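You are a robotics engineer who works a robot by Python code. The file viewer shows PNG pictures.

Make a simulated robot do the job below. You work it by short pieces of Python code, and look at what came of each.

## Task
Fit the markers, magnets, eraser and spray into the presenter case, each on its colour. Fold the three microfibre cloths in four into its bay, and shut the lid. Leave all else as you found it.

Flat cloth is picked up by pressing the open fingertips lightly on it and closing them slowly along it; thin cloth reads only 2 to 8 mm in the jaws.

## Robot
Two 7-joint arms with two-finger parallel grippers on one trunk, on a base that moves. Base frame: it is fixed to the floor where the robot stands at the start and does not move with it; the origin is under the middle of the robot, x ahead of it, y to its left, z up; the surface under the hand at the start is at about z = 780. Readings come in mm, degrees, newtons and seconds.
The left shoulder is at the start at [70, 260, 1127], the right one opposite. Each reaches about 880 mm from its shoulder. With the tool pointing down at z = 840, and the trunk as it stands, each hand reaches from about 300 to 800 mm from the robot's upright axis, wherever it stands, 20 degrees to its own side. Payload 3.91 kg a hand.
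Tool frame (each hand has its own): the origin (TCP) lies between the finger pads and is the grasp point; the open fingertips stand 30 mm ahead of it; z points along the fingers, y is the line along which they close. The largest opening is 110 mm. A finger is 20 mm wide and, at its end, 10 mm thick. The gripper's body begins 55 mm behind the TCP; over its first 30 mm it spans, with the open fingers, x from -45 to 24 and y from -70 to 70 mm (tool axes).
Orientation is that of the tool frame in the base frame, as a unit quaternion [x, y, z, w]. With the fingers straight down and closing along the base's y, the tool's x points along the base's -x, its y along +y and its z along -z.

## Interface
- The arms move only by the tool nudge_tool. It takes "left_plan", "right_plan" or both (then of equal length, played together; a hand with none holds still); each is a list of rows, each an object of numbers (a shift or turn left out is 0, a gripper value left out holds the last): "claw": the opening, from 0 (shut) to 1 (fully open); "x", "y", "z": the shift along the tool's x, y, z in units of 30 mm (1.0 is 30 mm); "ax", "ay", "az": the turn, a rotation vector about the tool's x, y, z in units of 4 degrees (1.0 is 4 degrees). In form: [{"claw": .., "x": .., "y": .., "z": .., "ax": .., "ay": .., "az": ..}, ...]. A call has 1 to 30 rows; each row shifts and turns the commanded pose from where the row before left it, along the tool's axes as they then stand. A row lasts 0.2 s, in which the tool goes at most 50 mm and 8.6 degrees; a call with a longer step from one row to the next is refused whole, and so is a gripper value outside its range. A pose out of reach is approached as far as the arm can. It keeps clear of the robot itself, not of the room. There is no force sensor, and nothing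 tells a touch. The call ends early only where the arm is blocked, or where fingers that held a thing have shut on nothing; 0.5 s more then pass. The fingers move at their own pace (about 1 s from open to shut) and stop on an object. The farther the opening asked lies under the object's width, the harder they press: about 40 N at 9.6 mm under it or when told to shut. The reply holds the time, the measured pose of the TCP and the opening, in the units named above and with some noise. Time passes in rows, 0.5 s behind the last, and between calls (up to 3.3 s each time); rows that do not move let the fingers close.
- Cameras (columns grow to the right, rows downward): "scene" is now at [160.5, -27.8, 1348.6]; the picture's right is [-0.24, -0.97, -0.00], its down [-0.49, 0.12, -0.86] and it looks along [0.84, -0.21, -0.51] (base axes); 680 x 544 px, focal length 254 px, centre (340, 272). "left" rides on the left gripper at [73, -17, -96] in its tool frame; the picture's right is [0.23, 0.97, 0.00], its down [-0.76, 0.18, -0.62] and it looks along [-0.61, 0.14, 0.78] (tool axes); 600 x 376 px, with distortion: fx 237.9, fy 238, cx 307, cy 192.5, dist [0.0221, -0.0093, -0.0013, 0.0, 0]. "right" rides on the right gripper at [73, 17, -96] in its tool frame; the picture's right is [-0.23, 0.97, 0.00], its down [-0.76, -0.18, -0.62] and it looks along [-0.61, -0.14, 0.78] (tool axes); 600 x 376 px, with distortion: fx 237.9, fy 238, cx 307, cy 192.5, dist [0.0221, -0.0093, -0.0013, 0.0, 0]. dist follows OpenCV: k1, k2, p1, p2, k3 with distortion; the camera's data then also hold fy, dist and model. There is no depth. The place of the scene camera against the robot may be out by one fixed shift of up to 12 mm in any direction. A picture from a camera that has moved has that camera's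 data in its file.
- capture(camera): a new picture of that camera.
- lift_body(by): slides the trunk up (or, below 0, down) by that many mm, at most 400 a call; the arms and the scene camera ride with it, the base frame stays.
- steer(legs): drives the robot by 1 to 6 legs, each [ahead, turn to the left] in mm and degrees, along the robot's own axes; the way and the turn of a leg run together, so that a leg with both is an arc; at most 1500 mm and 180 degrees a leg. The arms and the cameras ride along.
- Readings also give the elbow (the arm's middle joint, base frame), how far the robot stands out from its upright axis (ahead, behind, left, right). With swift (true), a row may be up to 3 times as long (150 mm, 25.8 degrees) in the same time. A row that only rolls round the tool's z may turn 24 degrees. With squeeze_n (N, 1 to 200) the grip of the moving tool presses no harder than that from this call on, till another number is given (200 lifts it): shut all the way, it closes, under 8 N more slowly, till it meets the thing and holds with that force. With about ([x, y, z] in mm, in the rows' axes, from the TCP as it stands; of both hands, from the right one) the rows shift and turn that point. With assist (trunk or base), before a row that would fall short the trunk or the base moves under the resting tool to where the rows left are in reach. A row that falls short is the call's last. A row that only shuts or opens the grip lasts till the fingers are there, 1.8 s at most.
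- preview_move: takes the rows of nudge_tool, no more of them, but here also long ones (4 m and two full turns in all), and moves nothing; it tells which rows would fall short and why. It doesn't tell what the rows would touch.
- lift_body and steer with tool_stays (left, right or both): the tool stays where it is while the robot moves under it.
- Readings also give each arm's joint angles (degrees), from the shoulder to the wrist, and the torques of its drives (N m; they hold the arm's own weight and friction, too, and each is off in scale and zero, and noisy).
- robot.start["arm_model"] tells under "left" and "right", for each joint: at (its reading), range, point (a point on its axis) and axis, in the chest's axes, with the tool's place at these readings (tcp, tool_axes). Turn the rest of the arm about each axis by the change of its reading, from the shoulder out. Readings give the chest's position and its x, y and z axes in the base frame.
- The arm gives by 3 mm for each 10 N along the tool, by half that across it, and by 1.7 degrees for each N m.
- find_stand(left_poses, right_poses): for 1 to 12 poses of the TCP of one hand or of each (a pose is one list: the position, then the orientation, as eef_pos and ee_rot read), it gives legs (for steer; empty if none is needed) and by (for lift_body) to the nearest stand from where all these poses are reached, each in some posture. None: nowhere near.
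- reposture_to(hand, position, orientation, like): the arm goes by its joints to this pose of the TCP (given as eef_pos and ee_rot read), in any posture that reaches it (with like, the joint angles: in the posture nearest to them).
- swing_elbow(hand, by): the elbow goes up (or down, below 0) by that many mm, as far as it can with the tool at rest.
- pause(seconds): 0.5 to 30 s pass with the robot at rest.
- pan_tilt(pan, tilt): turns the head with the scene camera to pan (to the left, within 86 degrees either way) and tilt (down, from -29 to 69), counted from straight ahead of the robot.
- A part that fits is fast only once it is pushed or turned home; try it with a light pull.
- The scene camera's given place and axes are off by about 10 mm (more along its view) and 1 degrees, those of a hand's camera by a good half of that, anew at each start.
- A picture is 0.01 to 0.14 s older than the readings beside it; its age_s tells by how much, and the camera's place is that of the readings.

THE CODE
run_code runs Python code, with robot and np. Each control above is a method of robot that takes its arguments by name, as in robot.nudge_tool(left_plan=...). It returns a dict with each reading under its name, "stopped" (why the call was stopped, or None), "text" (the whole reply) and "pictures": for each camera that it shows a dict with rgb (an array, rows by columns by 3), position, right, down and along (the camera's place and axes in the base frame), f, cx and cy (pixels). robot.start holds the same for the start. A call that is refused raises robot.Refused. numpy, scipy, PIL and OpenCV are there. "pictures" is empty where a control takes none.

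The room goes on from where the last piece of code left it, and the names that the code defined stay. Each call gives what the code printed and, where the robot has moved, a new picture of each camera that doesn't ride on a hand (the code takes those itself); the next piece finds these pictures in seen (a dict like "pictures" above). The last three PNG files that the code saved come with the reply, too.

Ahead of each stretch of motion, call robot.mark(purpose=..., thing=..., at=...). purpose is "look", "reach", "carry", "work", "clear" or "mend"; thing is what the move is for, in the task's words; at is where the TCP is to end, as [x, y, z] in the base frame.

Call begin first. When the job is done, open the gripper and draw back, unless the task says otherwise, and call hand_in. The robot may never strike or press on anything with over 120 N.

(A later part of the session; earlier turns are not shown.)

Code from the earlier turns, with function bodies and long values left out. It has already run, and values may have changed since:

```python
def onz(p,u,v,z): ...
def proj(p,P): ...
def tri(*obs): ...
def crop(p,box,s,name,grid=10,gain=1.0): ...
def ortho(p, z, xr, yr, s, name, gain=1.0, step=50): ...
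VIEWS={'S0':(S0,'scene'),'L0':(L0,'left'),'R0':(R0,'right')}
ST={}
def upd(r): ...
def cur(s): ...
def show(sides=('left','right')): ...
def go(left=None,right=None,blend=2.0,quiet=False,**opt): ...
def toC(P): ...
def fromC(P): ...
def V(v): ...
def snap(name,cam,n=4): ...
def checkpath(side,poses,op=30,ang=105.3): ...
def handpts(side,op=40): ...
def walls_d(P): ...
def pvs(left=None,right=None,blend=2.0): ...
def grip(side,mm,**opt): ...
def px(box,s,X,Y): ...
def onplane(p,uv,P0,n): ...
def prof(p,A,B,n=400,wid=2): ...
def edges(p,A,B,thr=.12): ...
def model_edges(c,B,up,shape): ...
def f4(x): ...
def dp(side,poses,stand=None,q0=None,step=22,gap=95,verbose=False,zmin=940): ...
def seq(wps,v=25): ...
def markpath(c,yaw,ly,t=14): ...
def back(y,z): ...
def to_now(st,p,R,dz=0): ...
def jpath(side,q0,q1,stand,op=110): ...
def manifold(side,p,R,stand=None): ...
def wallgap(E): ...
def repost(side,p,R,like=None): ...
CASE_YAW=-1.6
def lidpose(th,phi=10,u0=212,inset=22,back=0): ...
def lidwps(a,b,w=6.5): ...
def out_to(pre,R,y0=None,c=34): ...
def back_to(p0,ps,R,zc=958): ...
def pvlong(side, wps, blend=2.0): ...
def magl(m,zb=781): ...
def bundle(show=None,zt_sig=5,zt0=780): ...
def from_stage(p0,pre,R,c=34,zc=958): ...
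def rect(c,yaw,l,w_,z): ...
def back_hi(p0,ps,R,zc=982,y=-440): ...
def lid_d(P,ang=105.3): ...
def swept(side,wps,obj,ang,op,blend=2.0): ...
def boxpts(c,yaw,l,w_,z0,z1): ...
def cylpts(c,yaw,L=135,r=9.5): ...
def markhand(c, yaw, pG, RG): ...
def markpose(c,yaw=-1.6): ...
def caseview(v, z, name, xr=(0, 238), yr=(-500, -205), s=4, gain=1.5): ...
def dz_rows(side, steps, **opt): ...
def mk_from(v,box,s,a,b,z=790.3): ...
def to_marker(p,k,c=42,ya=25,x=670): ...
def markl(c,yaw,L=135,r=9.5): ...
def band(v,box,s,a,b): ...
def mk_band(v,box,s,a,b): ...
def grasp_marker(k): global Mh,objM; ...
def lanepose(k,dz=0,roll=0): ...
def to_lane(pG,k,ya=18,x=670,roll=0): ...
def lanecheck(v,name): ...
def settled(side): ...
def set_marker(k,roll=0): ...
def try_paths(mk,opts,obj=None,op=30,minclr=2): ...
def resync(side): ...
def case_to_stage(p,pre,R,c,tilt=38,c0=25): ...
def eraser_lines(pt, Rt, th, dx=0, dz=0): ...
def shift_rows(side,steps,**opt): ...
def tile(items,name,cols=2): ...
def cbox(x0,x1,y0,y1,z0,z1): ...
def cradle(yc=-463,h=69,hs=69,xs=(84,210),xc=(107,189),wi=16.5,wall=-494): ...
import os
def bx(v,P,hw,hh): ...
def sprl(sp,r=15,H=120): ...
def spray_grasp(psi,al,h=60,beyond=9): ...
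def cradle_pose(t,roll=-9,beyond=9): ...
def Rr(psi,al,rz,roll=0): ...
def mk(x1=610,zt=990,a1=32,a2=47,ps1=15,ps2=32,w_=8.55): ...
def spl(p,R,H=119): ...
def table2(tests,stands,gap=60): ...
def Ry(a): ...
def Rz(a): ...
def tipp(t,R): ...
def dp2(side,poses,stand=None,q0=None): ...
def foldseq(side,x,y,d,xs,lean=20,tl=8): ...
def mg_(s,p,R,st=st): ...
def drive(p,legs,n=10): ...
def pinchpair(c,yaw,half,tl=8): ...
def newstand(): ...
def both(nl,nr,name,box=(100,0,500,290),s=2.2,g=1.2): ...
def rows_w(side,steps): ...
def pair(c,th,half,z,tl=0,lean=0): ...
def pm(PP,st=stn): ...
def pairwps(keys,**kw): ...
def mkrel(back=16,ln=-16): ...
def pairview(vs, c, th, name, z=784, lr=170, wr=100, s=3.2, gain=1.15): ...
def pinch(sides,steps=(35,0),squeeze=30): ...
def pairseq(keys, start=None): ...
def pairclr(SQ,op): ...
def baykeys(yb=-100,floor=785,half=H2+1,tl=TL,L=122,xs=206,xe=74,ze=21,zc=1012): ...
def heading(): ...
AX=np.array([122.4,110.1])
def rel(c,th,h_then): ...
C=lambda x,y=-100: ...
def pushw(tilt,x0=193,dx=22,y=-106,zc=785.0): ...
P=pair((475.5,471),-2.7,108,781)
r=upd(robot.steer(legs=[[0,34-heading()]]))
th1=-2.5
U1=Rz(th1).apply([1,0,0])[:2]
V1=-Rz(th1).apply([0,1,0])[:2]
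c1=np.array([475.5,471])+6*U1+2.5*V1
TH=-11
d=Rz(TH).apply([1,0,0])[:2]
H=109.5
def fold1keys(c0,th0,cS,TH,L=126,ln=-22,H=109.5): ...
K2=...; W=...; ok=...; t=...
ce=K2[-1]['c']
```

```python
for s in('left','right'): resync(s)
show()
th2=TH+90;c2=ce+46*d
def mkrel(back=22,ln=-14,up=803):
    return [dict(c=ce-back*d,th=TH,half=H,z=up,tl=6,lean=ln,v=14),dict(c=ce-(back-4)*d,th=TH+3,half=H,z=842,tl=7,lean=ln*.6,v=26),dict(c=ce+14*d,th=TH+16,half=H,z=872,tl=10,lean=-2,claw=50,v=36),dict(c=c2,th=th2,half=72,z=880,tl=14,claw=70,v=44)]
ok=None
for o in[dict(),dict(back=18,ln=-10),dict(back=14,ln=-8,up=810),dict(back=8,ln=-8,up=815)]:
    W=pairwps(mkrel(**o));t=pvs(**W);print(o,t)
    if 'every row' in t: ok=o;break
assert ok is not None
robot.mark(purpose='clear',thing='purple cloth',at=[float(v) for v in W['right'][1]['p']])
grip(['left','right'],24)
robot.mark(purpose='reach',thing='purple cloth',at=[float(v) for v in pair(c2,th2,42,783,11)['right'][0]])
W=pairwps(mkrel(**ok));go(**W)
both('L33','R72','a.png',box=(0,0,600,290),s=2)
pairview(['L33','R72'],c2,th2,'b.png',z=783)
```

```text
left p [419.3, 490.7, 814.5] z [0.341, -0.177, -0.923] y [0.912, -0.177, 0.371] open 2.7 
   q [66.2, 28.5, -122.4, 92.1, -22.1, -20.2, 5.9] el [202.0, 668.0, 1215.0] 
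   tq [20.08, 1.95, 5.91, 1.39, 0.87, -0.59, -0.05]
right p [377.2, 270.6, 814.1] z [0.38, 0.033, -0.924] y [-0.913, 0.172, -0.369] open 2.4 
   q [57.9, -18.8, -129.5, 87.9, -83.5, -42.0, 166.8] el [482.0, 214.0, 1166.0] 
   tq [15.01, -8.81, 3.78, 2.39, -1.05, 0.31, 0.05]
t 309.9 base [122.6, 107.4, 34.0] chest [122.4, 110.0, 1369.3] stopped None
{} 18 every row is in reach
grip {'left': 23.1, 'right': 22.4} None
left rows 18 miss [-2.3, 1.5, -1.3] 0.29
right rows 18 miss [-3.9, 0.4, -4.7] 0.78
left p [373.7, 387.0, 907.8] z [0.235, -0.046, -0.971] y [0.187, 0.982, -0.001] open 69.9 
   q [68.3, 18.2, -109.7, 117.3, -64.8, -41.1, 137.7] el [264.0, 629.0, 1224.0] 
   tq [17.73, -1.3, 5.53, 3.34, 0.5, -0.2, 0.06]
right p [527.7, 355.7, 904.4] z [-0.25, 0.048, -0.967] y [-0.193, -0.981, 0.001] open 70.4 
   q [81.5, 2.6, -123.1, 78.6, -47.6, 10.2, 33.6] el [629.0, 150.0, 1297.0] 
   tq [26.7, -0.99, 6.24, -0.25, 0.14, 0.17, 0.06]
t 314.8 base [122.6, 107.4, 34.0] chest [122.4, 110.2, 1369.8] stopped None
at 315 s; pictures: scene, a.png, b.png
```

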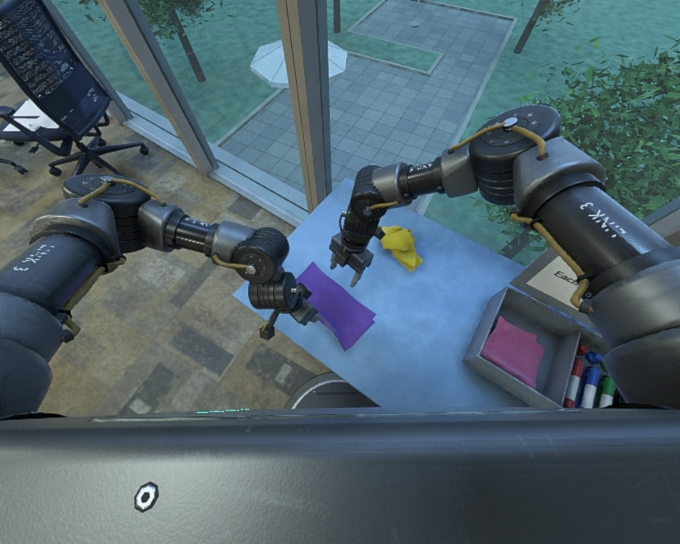

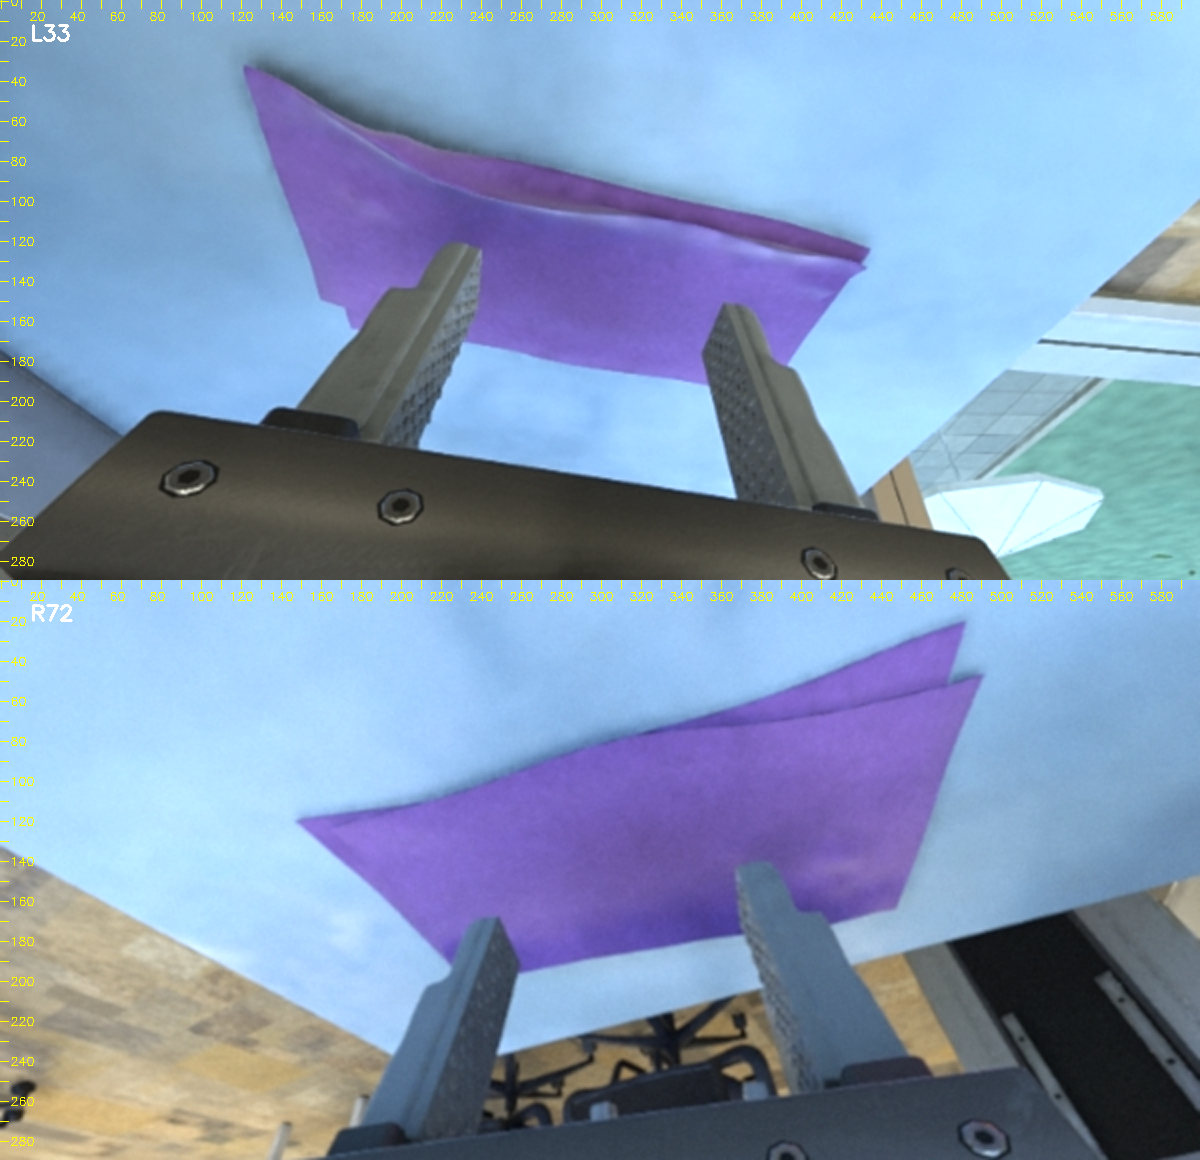

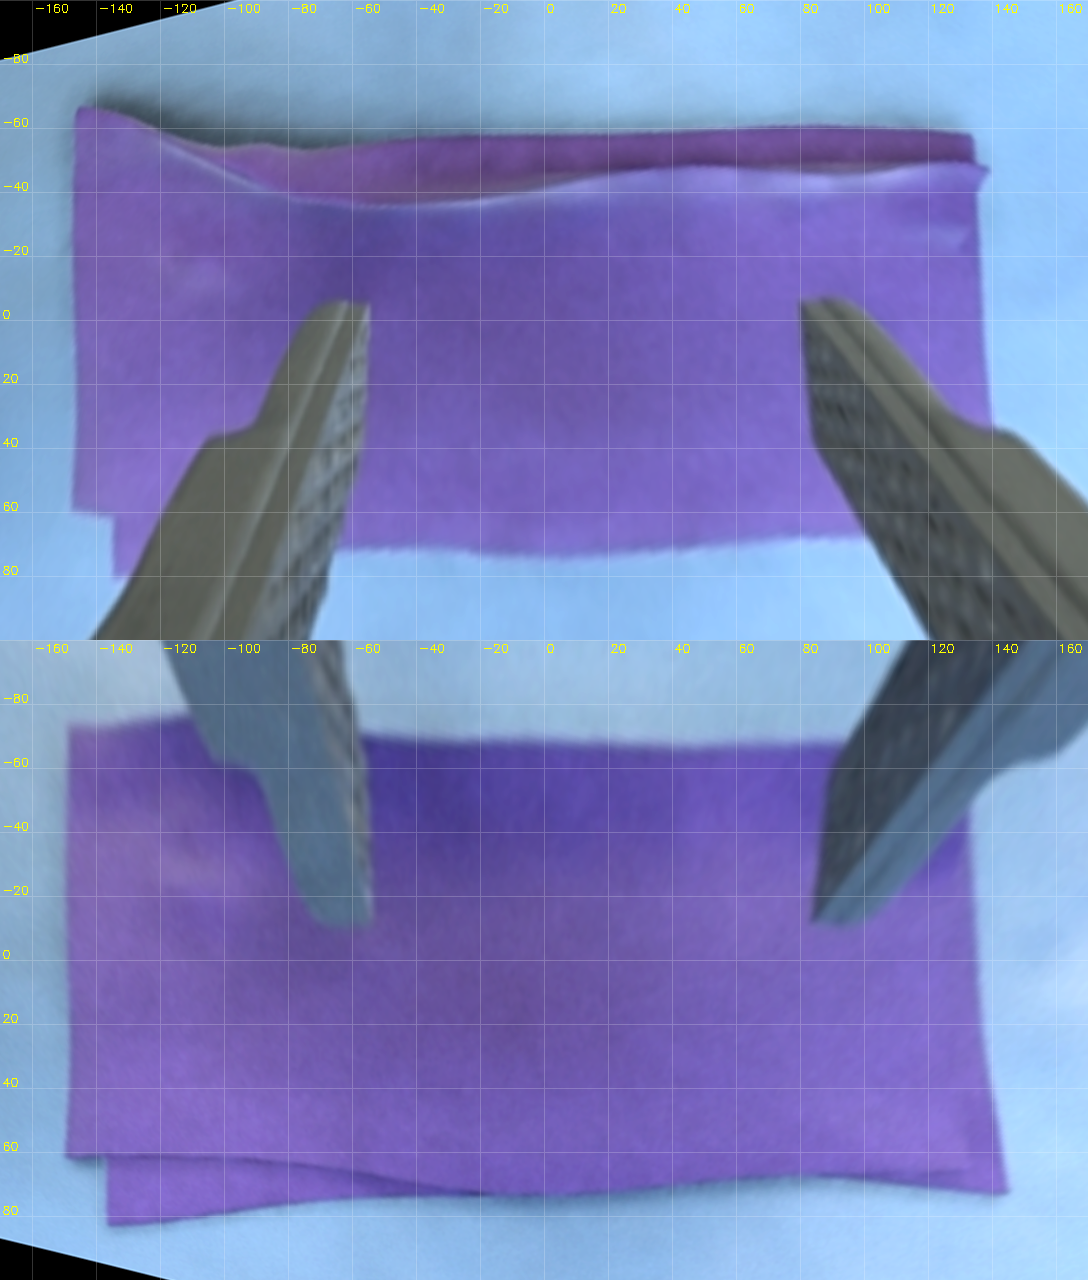

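```python
for s in('left','right'): resync(s)
U2=Rz(th2).apply([1,0,0])[:2];V2=-Rz(th2).apply([0,1,0])[:2]
cp=c2+4*U2+9*V2;H2=41;TL=11
zt=779.0+10*np.sin(np.radians(TL))
W=pairwps([dict(c=cp,th=th2,half=H2,z=zt+26,tl=TL,v=36,claw=66),dict(c=cp,th=th2,half=H2,z=zt,tl=TL,v=10)]);t=pvs(**W);print(t);assert 'every row' in t
go(**W)
for s in('left','right'): p,R=settled(s);print(s,'tip',(p+30*R.as_matrix()[:,2]).round(1),zt)
robot.mark(purpose='work',thing='purple cloth',at=[float(v) for v in W['right'][-1]['p']])
pinch(['left','right'],steps=(33,0))
both('L34','R73','a.png',box=(0,0,600,290),s=2)
pairview(['L34','R73'],cp,th2,'b.png',z=783)
```

```text
7 every row is in reach
left rows 7 miss [-0.6, -1.5, 2.5] 0.33
right rows 7 miss [0.2, 1.6, 3.4] 0.07
left p [416.9, 380.0, 812.9] z [0.187, -0.034, -0.982] y [0.196, 0.981, 0.003] open 63.9 
   q [60.4, 12.4, -111.9, 92.6, -51.3, -35.6, 117.1] el [270.0, 588.0, 1173.0] 
   tq [16.15, -2.45, 4.72, 2.59, 0.36, -0.08, 0.1]
right p [509.5, 365.3, 813.8] z [-0.187, 0.036, -0.982] y [-0.19, -0.982, 0.0] open 64.6 
   q [70.3, -4.9, -126.7, 62.5, -45.5, 7.0, 28.2] el [581.0, 175.0, 1225.0] 
   tq [22.15, -3.53, 3.5, -0.16, 0.14, -0.1, 0.04]
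t 316.8 base [122.5, 107.4, 34.0] chest [120.9, 109.2, 1369.2] stopped None
left tip [422.7 378.9 783.4] 780.9080899537654
right tip [503.6 365.  784.4] 780.9080899537654
pinch {'left': (4.2, [418.3, 380.8, 813.4]), 'right': (3.7, [508.8, 366.3, 813.9])} None 2.8
at 320 s; pictures: scene, a.png, b.png
```

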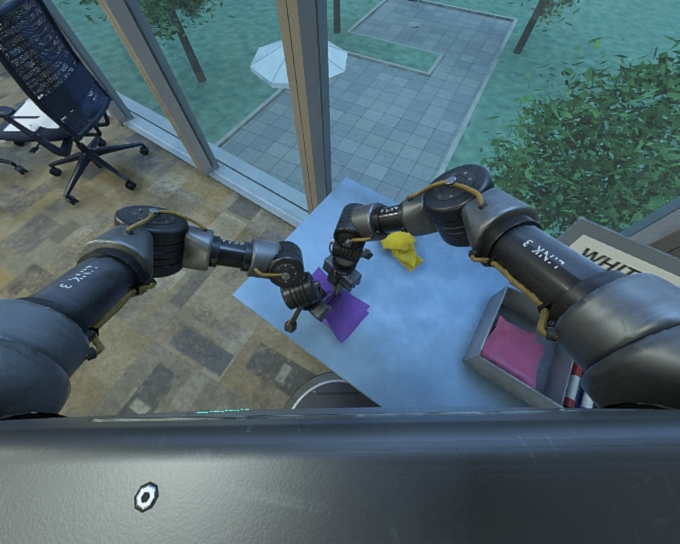

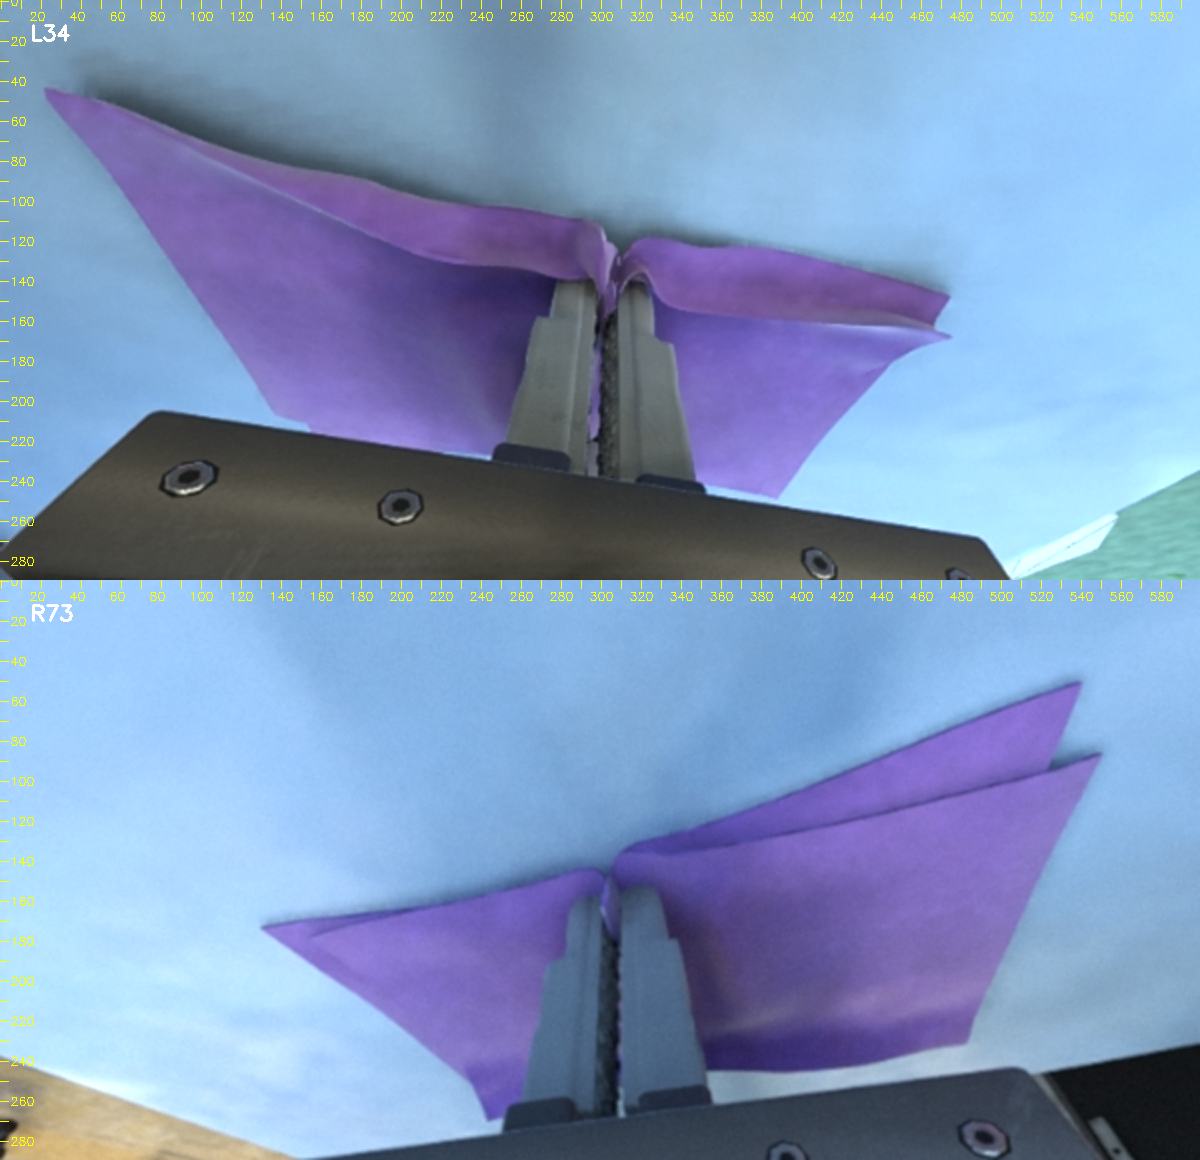

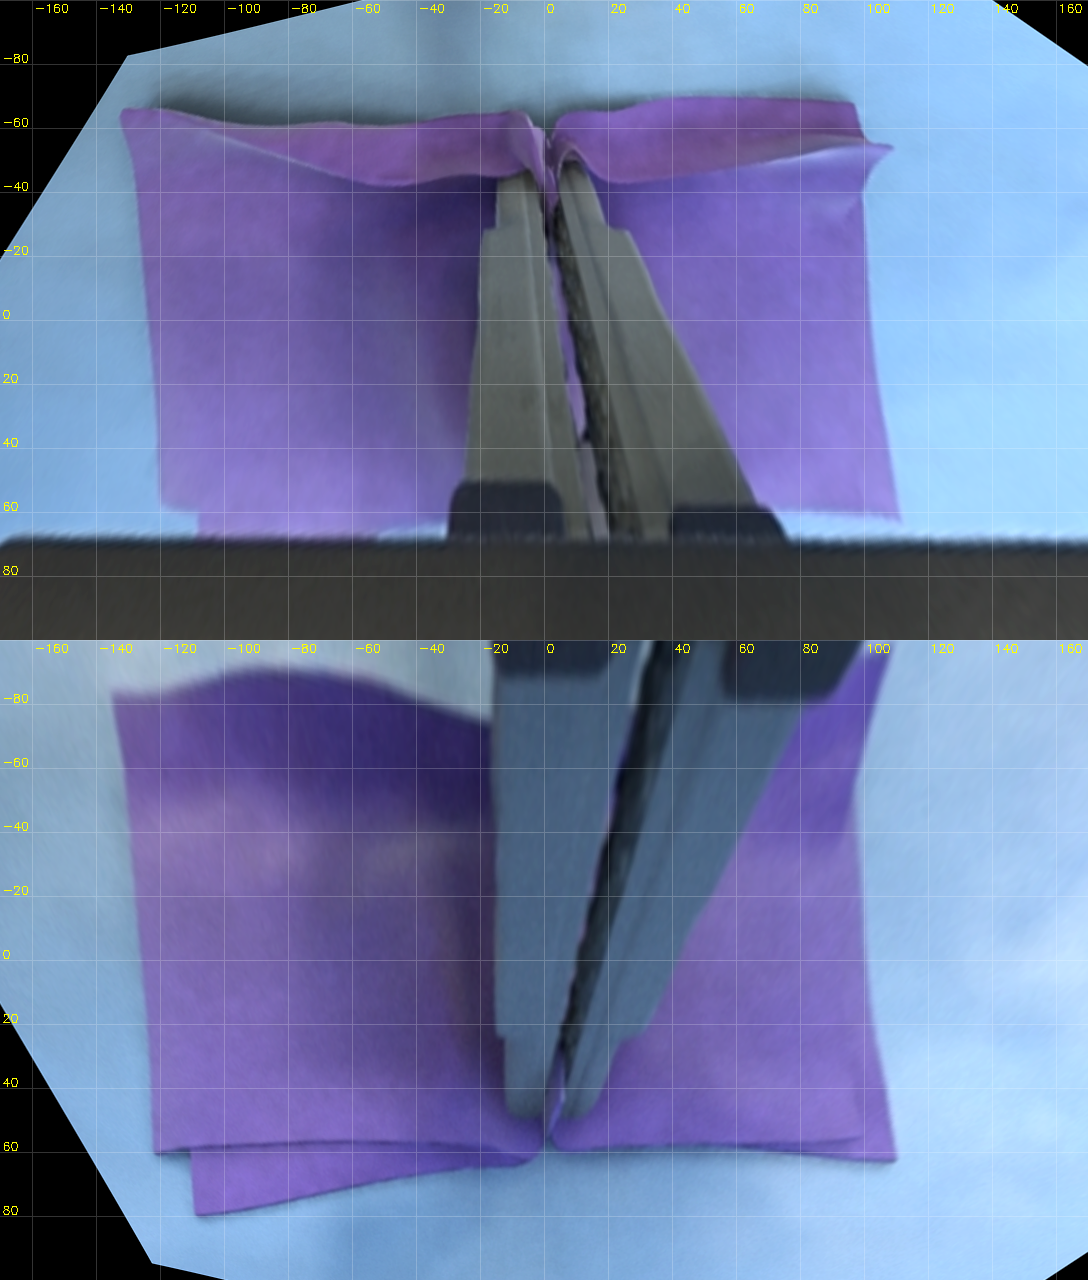

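```python
for s in('left','right'): resync(s)
hB=-21.7;zT=ST['chest position'][2]
KA,KB=baykeys(floor=790,L=128,xs=204,xe=70,ze=26,zc=1018)
ok=None
for r_,ln in((440,-18),(470,-20),(490,-24)):
    cL=AX+Rz(heading()).apply([r_,-25,0])[:2];thL=CASE_YAW+heading()-hB
    KL=[dict(c=cp,th=th2,half=H2+.5,z=850,tl=TL,v=20),dict(c=cp+.15*(cL-cp),th=th2-3,half=H2+1,z=922,tl=TL,lean=-4,v=26),dict(c=cL,th=thL,half=H2+1,z=1018,tl=TL,lean=ln,v=30)]
    W=pairwps(KL);t=pvs(**W)
    cA=AX+Rz(hB).apply([r_,-25,0])[:2];SQ=pairseq([dict(c=cA,th=CASE_YAW,half=H2+1,z=1018,tl=TL,lean=ln)]+KA+KB)
    m=[round(dp2(s,SQ[s],(*AX,hB,zT))[0]) for s in SQ];print(r_,ln,t,m,pairclr(SQ,6))
    if 'every row' in t and min(m)>=10 and ok is None: ok=KL
assert ok
KL=ok;W=pairwps(KL)
robot.mark(purpose='work',thing='purple cloth',at=[float(v) for v in W['right'][-1]['p']])
go(**W)
both('L35','R74','a.png',box=(150,0,450,240),s=2.6)
```

```text
440 -18 12 every row is in reach [17, 23] {'left': [43.2, 15.7], 'right': [43.2, 15.7]}
470 -20 12 every row is in reach [18, 27] {'left': [42.9, 15.7], 'right': [42.9, 15.7]}
490 -24 13 every row is in reach [17, 29] {'left': [42.9, 15.7], 'right': [42.9, 15.7]}
left rows 12 miss [1.0, -0.8, -3.2] 0.5
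right rows 12 miss [-0.0, 0.7, -3.2] 0.3
left p [457.8, 355.7, 1042.8] z [0.325, 0.135, -0.936] y [0.561, 0.77, 0.305] open 3.7 
   q [98.6, -5.1, -117.2, 120.3, -69.2, -25.2, 142.1] el [377.0, 523.0, 1411.0] 
   tq [18.09, 0.35, 5.37, 1.16, -0.51, 0.2, 0.03]
right p [534.2, 301.3, 1042.8] z [0.025, 0.358, -0.933] y [-0.552, -0.773, -0.311] open 3.7 
   q [93.1, 20.1, -112.4, 121.2, -54.6, -23.3, 72.7] el [686.0, 53.0, 1377.0] 
   tq [23.69, 0.96, 6.39, -0.83, -0.11, -0.27, 0.04]
t 322.4 base [122.5, 107.4, 34.0] chest [122.6, 110.1, 1368.6] stopped None
at 323 s; pictures: scene, a.png
```

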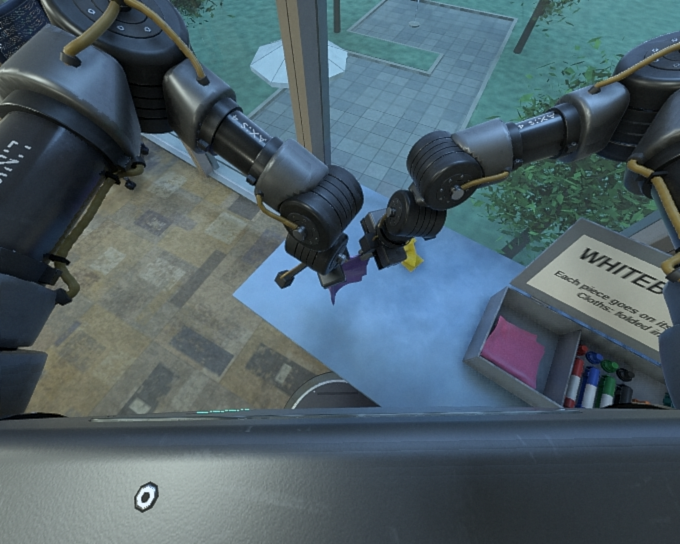

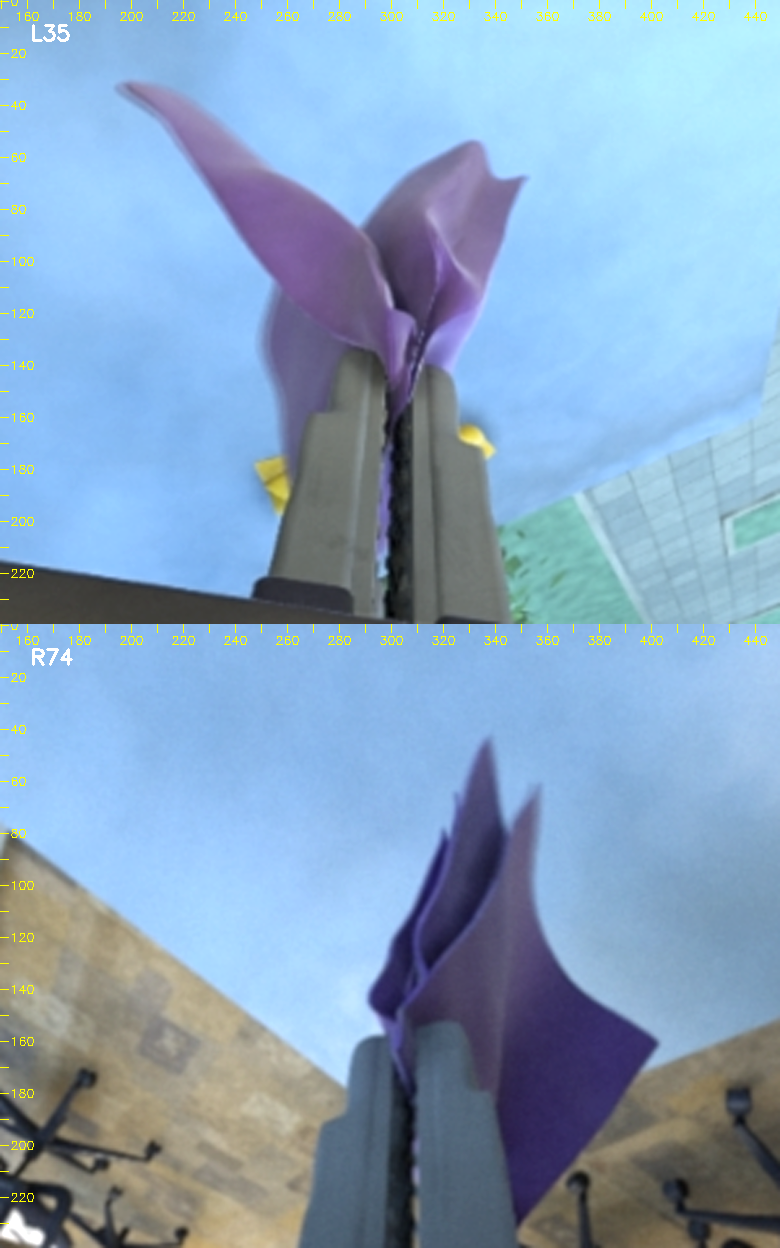

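```python
for s in('left','right'): resync(s)
snap('L36','left');snap('R75','right');snap('S25','scene')
tips={s:cur(s)[0]+30*cur(s)[1].as_matrix()[:,2] for s in('left','right')};cc=(tips['left']+tips['right'])/2;thL=KL[-1]['th']
X,e=tri((V('L35'),194,34),(V('R74'),403,161));print(Rz(-thL).apply(X-cc).round(),e)
tile([('L36',(150,0,450,240),2.6,1.2),('R75',(150,0,450,240),2.6,1.2)],'a.png');os.remove('_t.png')
crop(V('S25'),(290,220,410,330),8,'b.png',gain=1.3)
```

```text
[ -57.   56. -109.] [0.1, 0.1]
at 323 s; pictures: a.png, b.png
```

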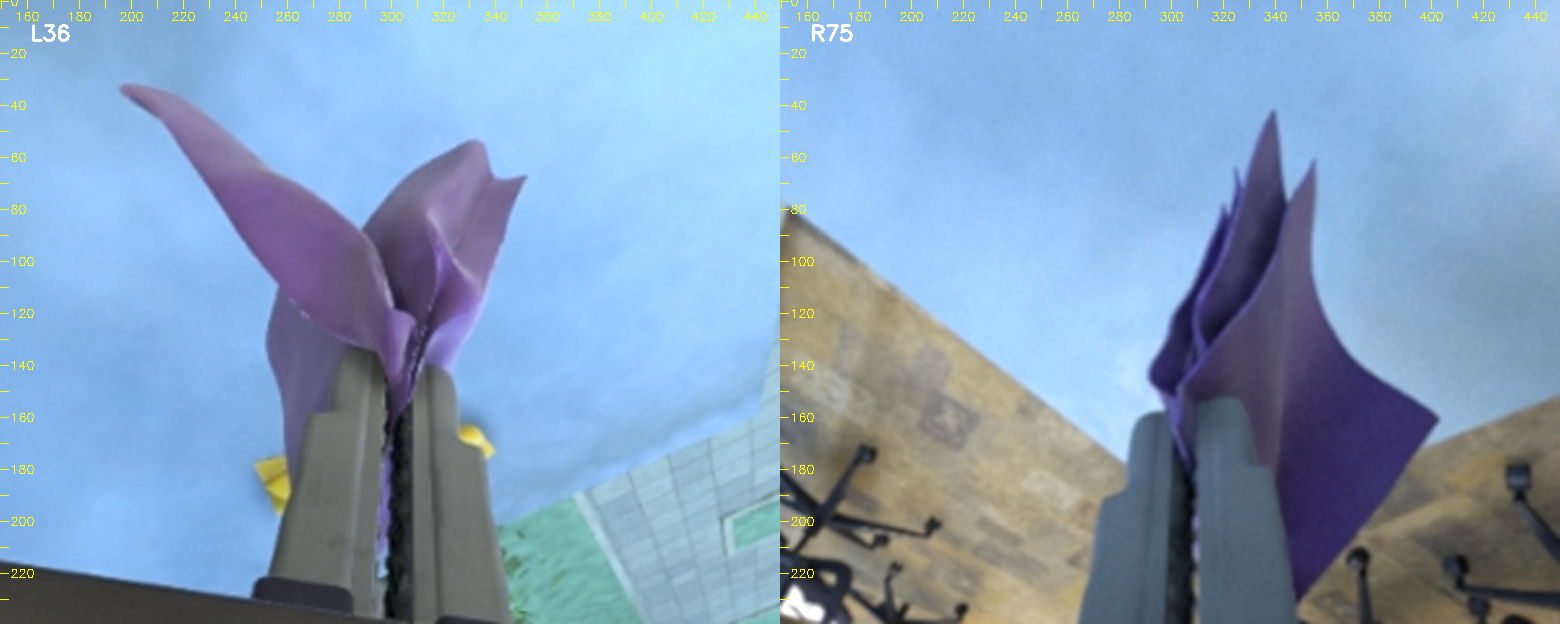

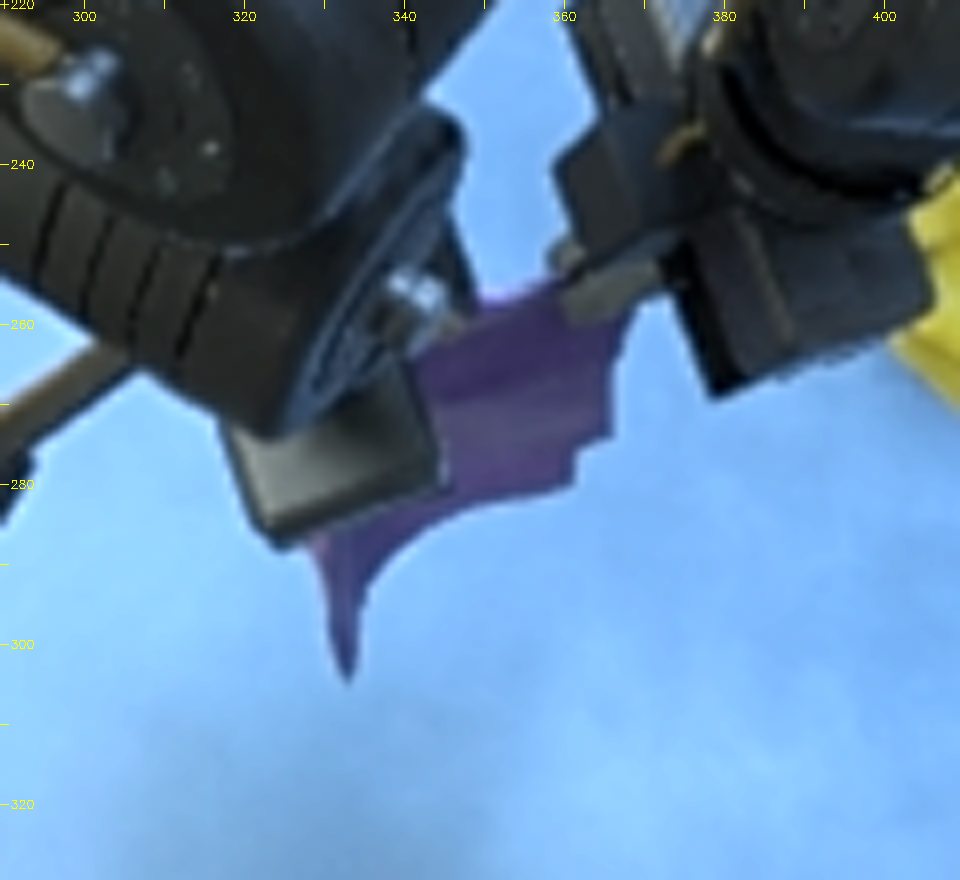

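```python
C=lambda x,y=-100:fromC([x,y,0])[:2];k=dict(th=CASE_YAW,half=H2+1,tl=TL)
KA=[dict(c=C(105),z=1016,lean=-22,v=36,**k),dict(c=C(172),z=950,lean=-33,v=28,**k),dict(c=C(222),z=936,lean=-38,v=18,**k)]
KB=[dict(c=C(220),z=912,lean=-38,v=14,**k),dict(c=C(165),z=897,lean=-32,v=16,**k),dict(c=C(82),z=832,lean=-17,v=20,**k),dict(c=C(63),z=816,lean=-13,v=12,**k)]
cA=AX+Rz(hB).apply([440,-25,0])[:2];SQ=pairseq([dict(c=cA,th=CASE_YAW,half=H2+1,z=1018,tl=TL,lean=-18)]+KA+KB)
m=[round(dp2(s,SQ[s],(*AX,hB,zT))[0]) for s in SQ];print(m,pairclr(SQ,6));assert min(m)>5
robot.mark(purpose='carry',thing='purple cloth',at=[float(v) for v in pair(**{a:b for a,b in KB[-1].items() if a!='v'})['right'][0]])
r=upd(robot.steer(legs=[[0,hB-heading()]]));print(r['stopped']);newstand()
for s in('left','right'): resync(s)
t=pvs(**pairwps(KA+KB));print(t);assert 'every row' in t
go(**pairwps(KA))
both('L37','R76','a.png',box=(100,0,500,240),s=2.6,g=1.5)
snap('S26','scene');crop(V('S26'),(300,190,410,300),8,'b.png',gain=1.4)
```

```text
[17, 23] {'left': [32.8, 12.4], 'right': [32.8, 12.4]}
None
stand (122.2, 109.5, np.float64(-21.52372613780912))
24 every row is in reach
left rows 12 miss [-0.0, 0.1, -0.1] 0.18
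right rows 12 miss [0.3, 1.2, -0.1] 0.45
left p [723.3, -107.6, 959.1] z [0.597, -0.206, -0.775] y [0.789, -0.023, 0.614] open 3.7 
   q [84.1, -5.1, -124.8, 72.3, -50.1, -34.7, 95.1] el [606.0, 136.0, 1312.0] 
   tq [23.17, -0.58, 4.29, -0.83, -0.66, -0.64, 0.01]
right p [721.0, -202.0, 959.1] z [0.605, 0.178, -0.776] y [-0.79, 0.016, -0.613] open 3.7 
   q [78.7, 17.5, -114.5, 74.8, -22.6, -15.7, 28.1] el [395.0, -370.0, 1284.0] 
   tq [29.21, 3.74, 6.4, -1.65, 0.8, -0.8, -0.01]
t 329.8 base [121.6, 111.4, -21.3] chest [122.5, 109.9, 1368.8] stopped None
at 330 s; pictures: scene, a.png, b.png
```

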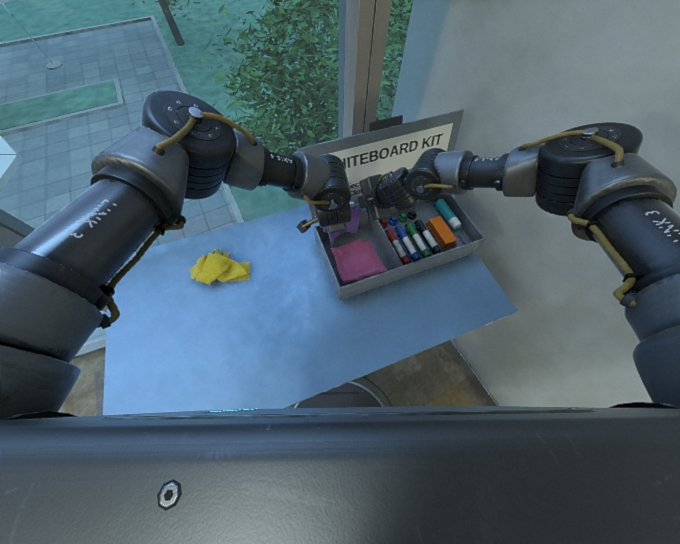

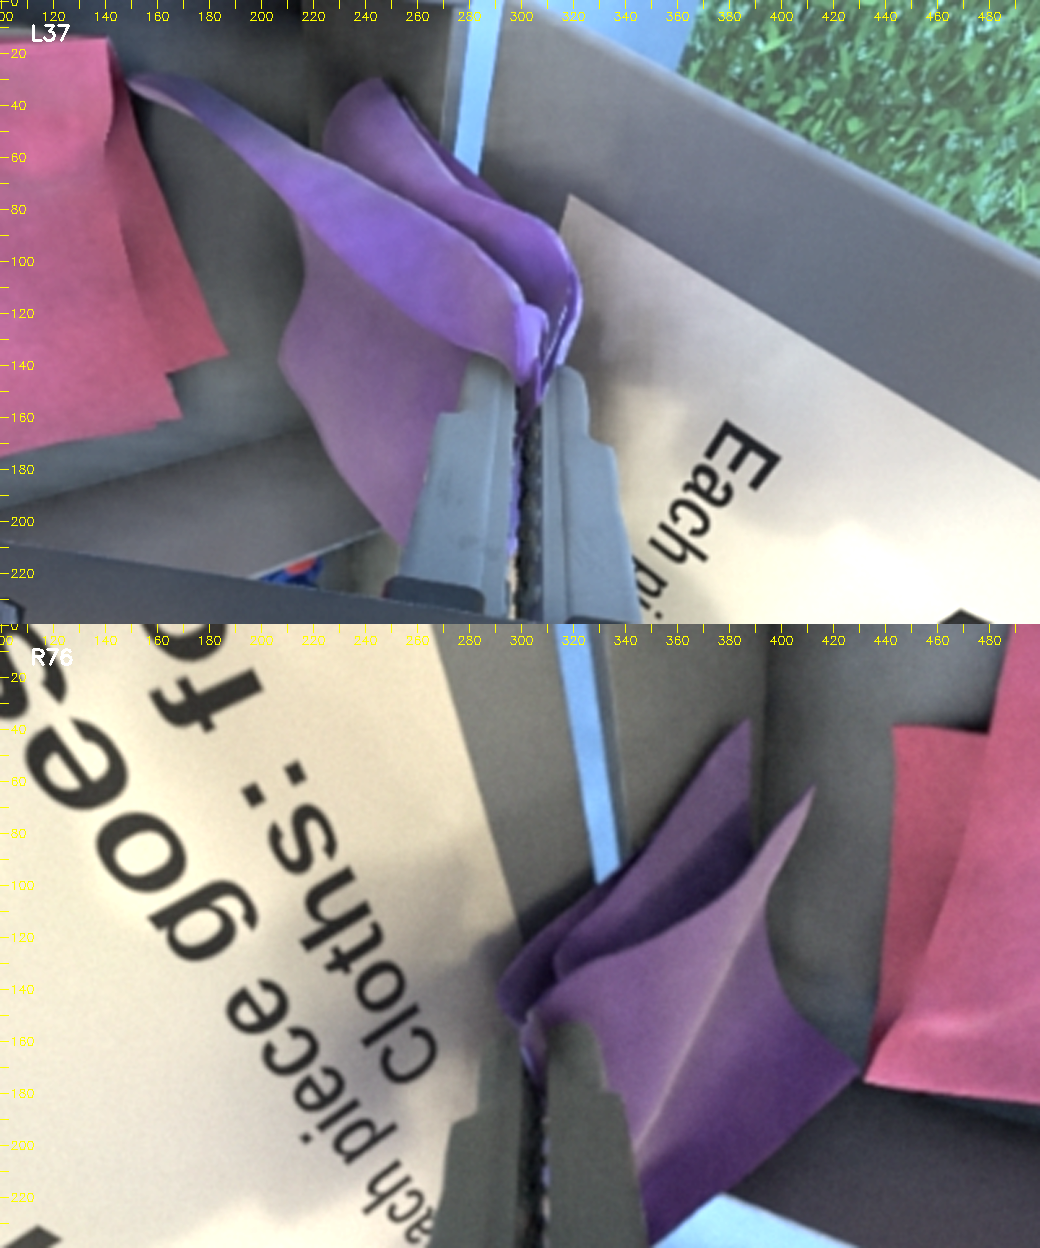

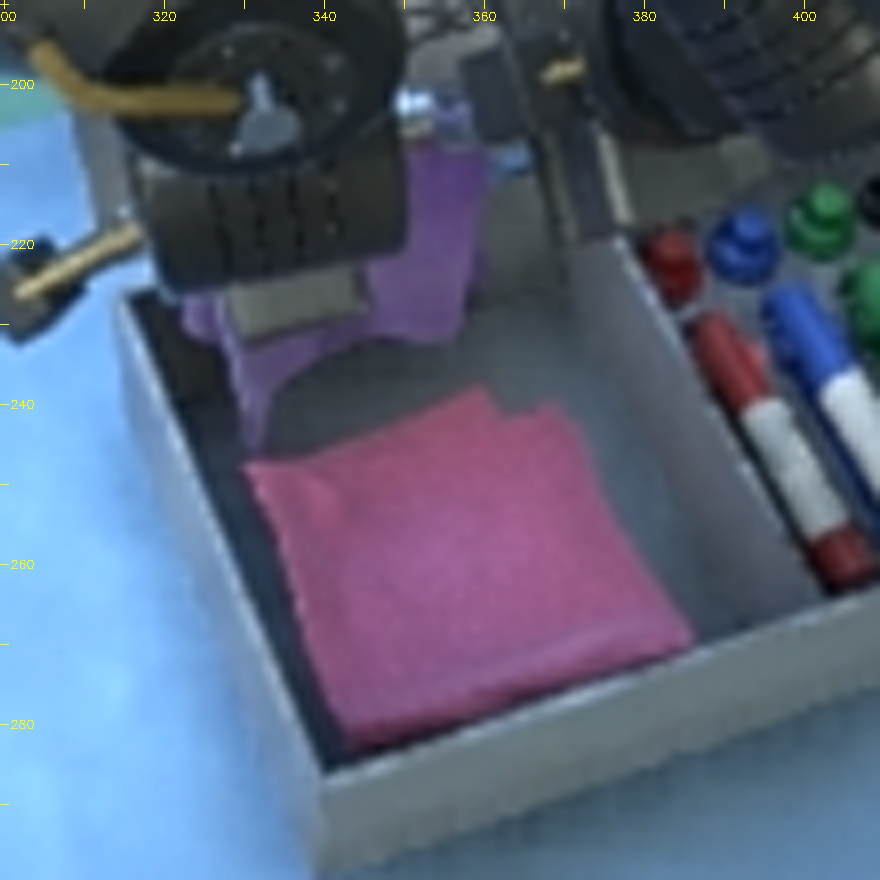

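```python
X,e=tri((V('L37'),148,31),(V('R76'),431,173));print('purple corner',toC(X).round(),e)
X,e=tri((V('L37'),141,14),(V('R76'),432,176));print('pink corner',toC(X).round(),e)
X,e=tri((V('L37'),207,138),(V('R76'),413,62));print('purple free corner',toC(X).round(),e)
print(toC(cur('left')[0]+30*cur('left')[1].as_matrix()[:,2]))
```

```text
purple corner [175. -41.  38.] [0.9, 0.9]
pink corner [174. -33.  35.] [0.9, 0.9]
purple free corner [ 208. -145.   28.] [0.3, 0.3]
[221.91488014 -57.79619403 155.84059765]
at 330 s; pictures: none, as the robot has not moved
```

```python
for s in('left','right'): resync(s)
C=lambda x,y=-105:fromC([x,y,0])[:2]
KB=[dict(c=C(234),z=934,lean=-40,v=12,**k),dict(c=C(234),z=906,lean=-40,v=12,**k),dict(c=C(172),z=904,lean=-34,v=16,**k),dict(c=C(125),z=878,lean=-26,v=18,**k),dict(c=C(80),z=834,lean=-16,v=18,**k),dict(c=C(63),z=818,lean=-13,v=12,**k)]
print(pairclr(pairseq(KB,{s:cur(s) for s in('left','right')}),6))
W=pairwps(KB);t=pvs(**W);print(t);assert 'every row' in t
go(**W)
both('L38','R77','a.png',box=(100,0,500,270),s=2.4,g=1.5)
snap('S27','scene');caseview('S27',18,'b.png',xr=(-40,260),yr=(-260,40),s=3)
```

```text
{'left': [18.1, 14.2], 'right': [18.0, 14.2]}
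17 every row is in reach
left rows 17 miss [0.4, 0.2, -1.0] 0.45
right rows 17 miss [0.1, 0.6, -0.1] 0.5
left p [576.2, -108.4, 845.7] z [0.22, -0.203, -0.954] y [0.973, -0.028, 0.23] open 3.6 
   q [69.3, -5.7, -117.6, 70.9, -49.3, -26.0, 93.7] el [580.0, 140.0, 1223.0] 
   tq [20.59, -2.95, 4.93, 1.29, -0.4, -0.03, 0.06]
right p [573.2, -203.4, 846.6] z [0.234, 0.185, -0.954] y [-0.972, 0.031, -0.233] open 3.7 
   q [71.9, 20.1, -117.8, 80.1, -36.1, -11.0, 36.2] el [372.0, -380.0, 1241.0] 
   tq [27.81, 3.8, 5.35, -0.45, -0.22, -0.54, 0.15]
t 334.4 base [121.6, 111.4, -21.3] chest [122.3, 109.7, 1368.3] stopped None
at 334 s; pictures: scene, a.png, b.png
```

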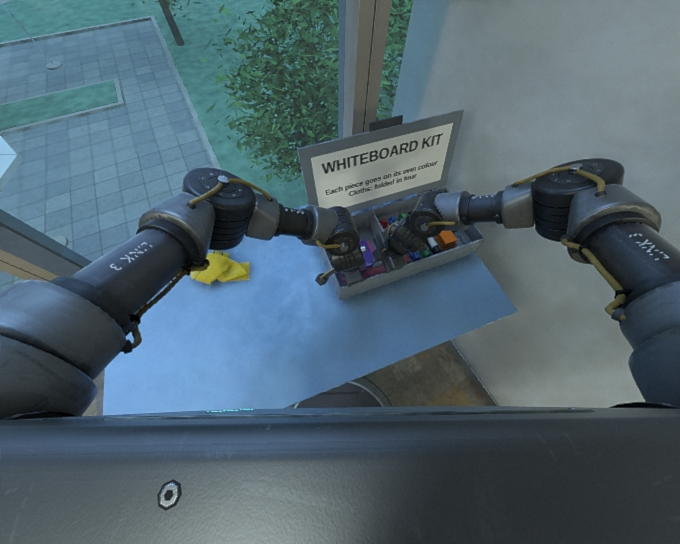

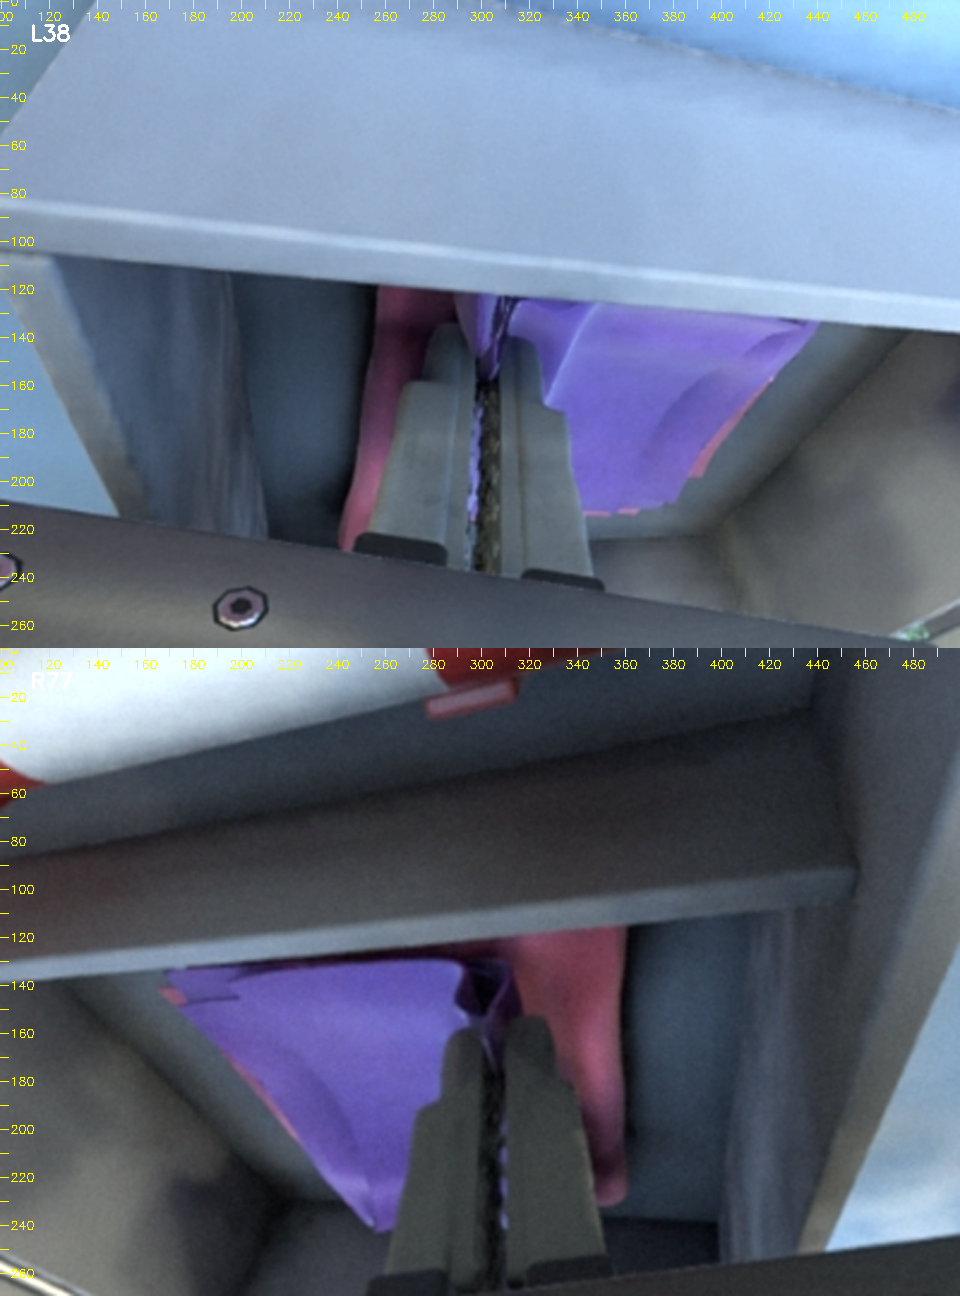

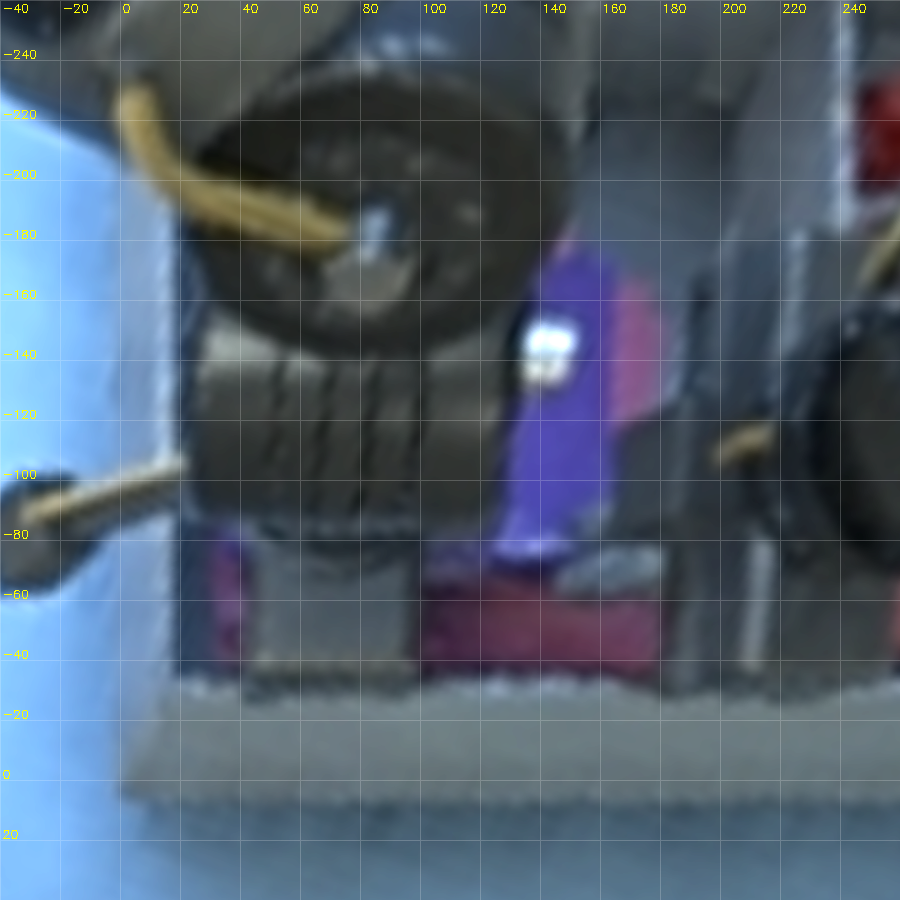

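```python
yc=np.array([785,285,800.])
def autotile(vs,P,mm,name,cols=2,px_=600,g=1.1,L=()):
    its=[]
    for v in vs:
        p=V(v);dist=np.linalg.norm(P-np.array(p['position']));dep=(P-np.array(p['position']))@np.array(p['along']);hw=int(min(mm*p['f']*dist/dep**2,185))
        its.append((v,bx(v,P,hw,hw),px_/(2*hw),g,L))
    tile(its,name,cols);os.remove('_t.png')
for n in VIEWS:
    v=V(n);u=proj(v,[yc])[0];dd=(yc-v['position'])@np.array(v['along']);H_,W_=v['rgb'].shape[:2];di=np.linalg.norm(yc-v['position'])
    if dd>.5*di and 10<u[0]<W_-10 and 10<u[1]<(H_-10 if VIEWS[n][1]=='scene' else 245) and di<480: print(n,np.round(v['position']),u.round(),round(di))
autotile(['R50','R51','L17','R62'],yc,115,'a.png')
autotile(['L32','R71','L24','R60'],yc,115,'b.png')
```

```text
R33 [634. 180. 928.] [513. 133.] 224
R34 [645. 178. 887.] [560. 163.] 196
R50 [ 778.   76. 1009.] [216. 153.] 296
R51 [830. 132. 965.] [182. 202.] 230
L17 [ 507.  427. 1027.] [322.  82.] 386
L24 [361. 262. 983.] [466. 233.] 462
L26 [ 456.  204. 1115.] [485.  29.] 463
at 334 s; pictures: a.png, b.png
```

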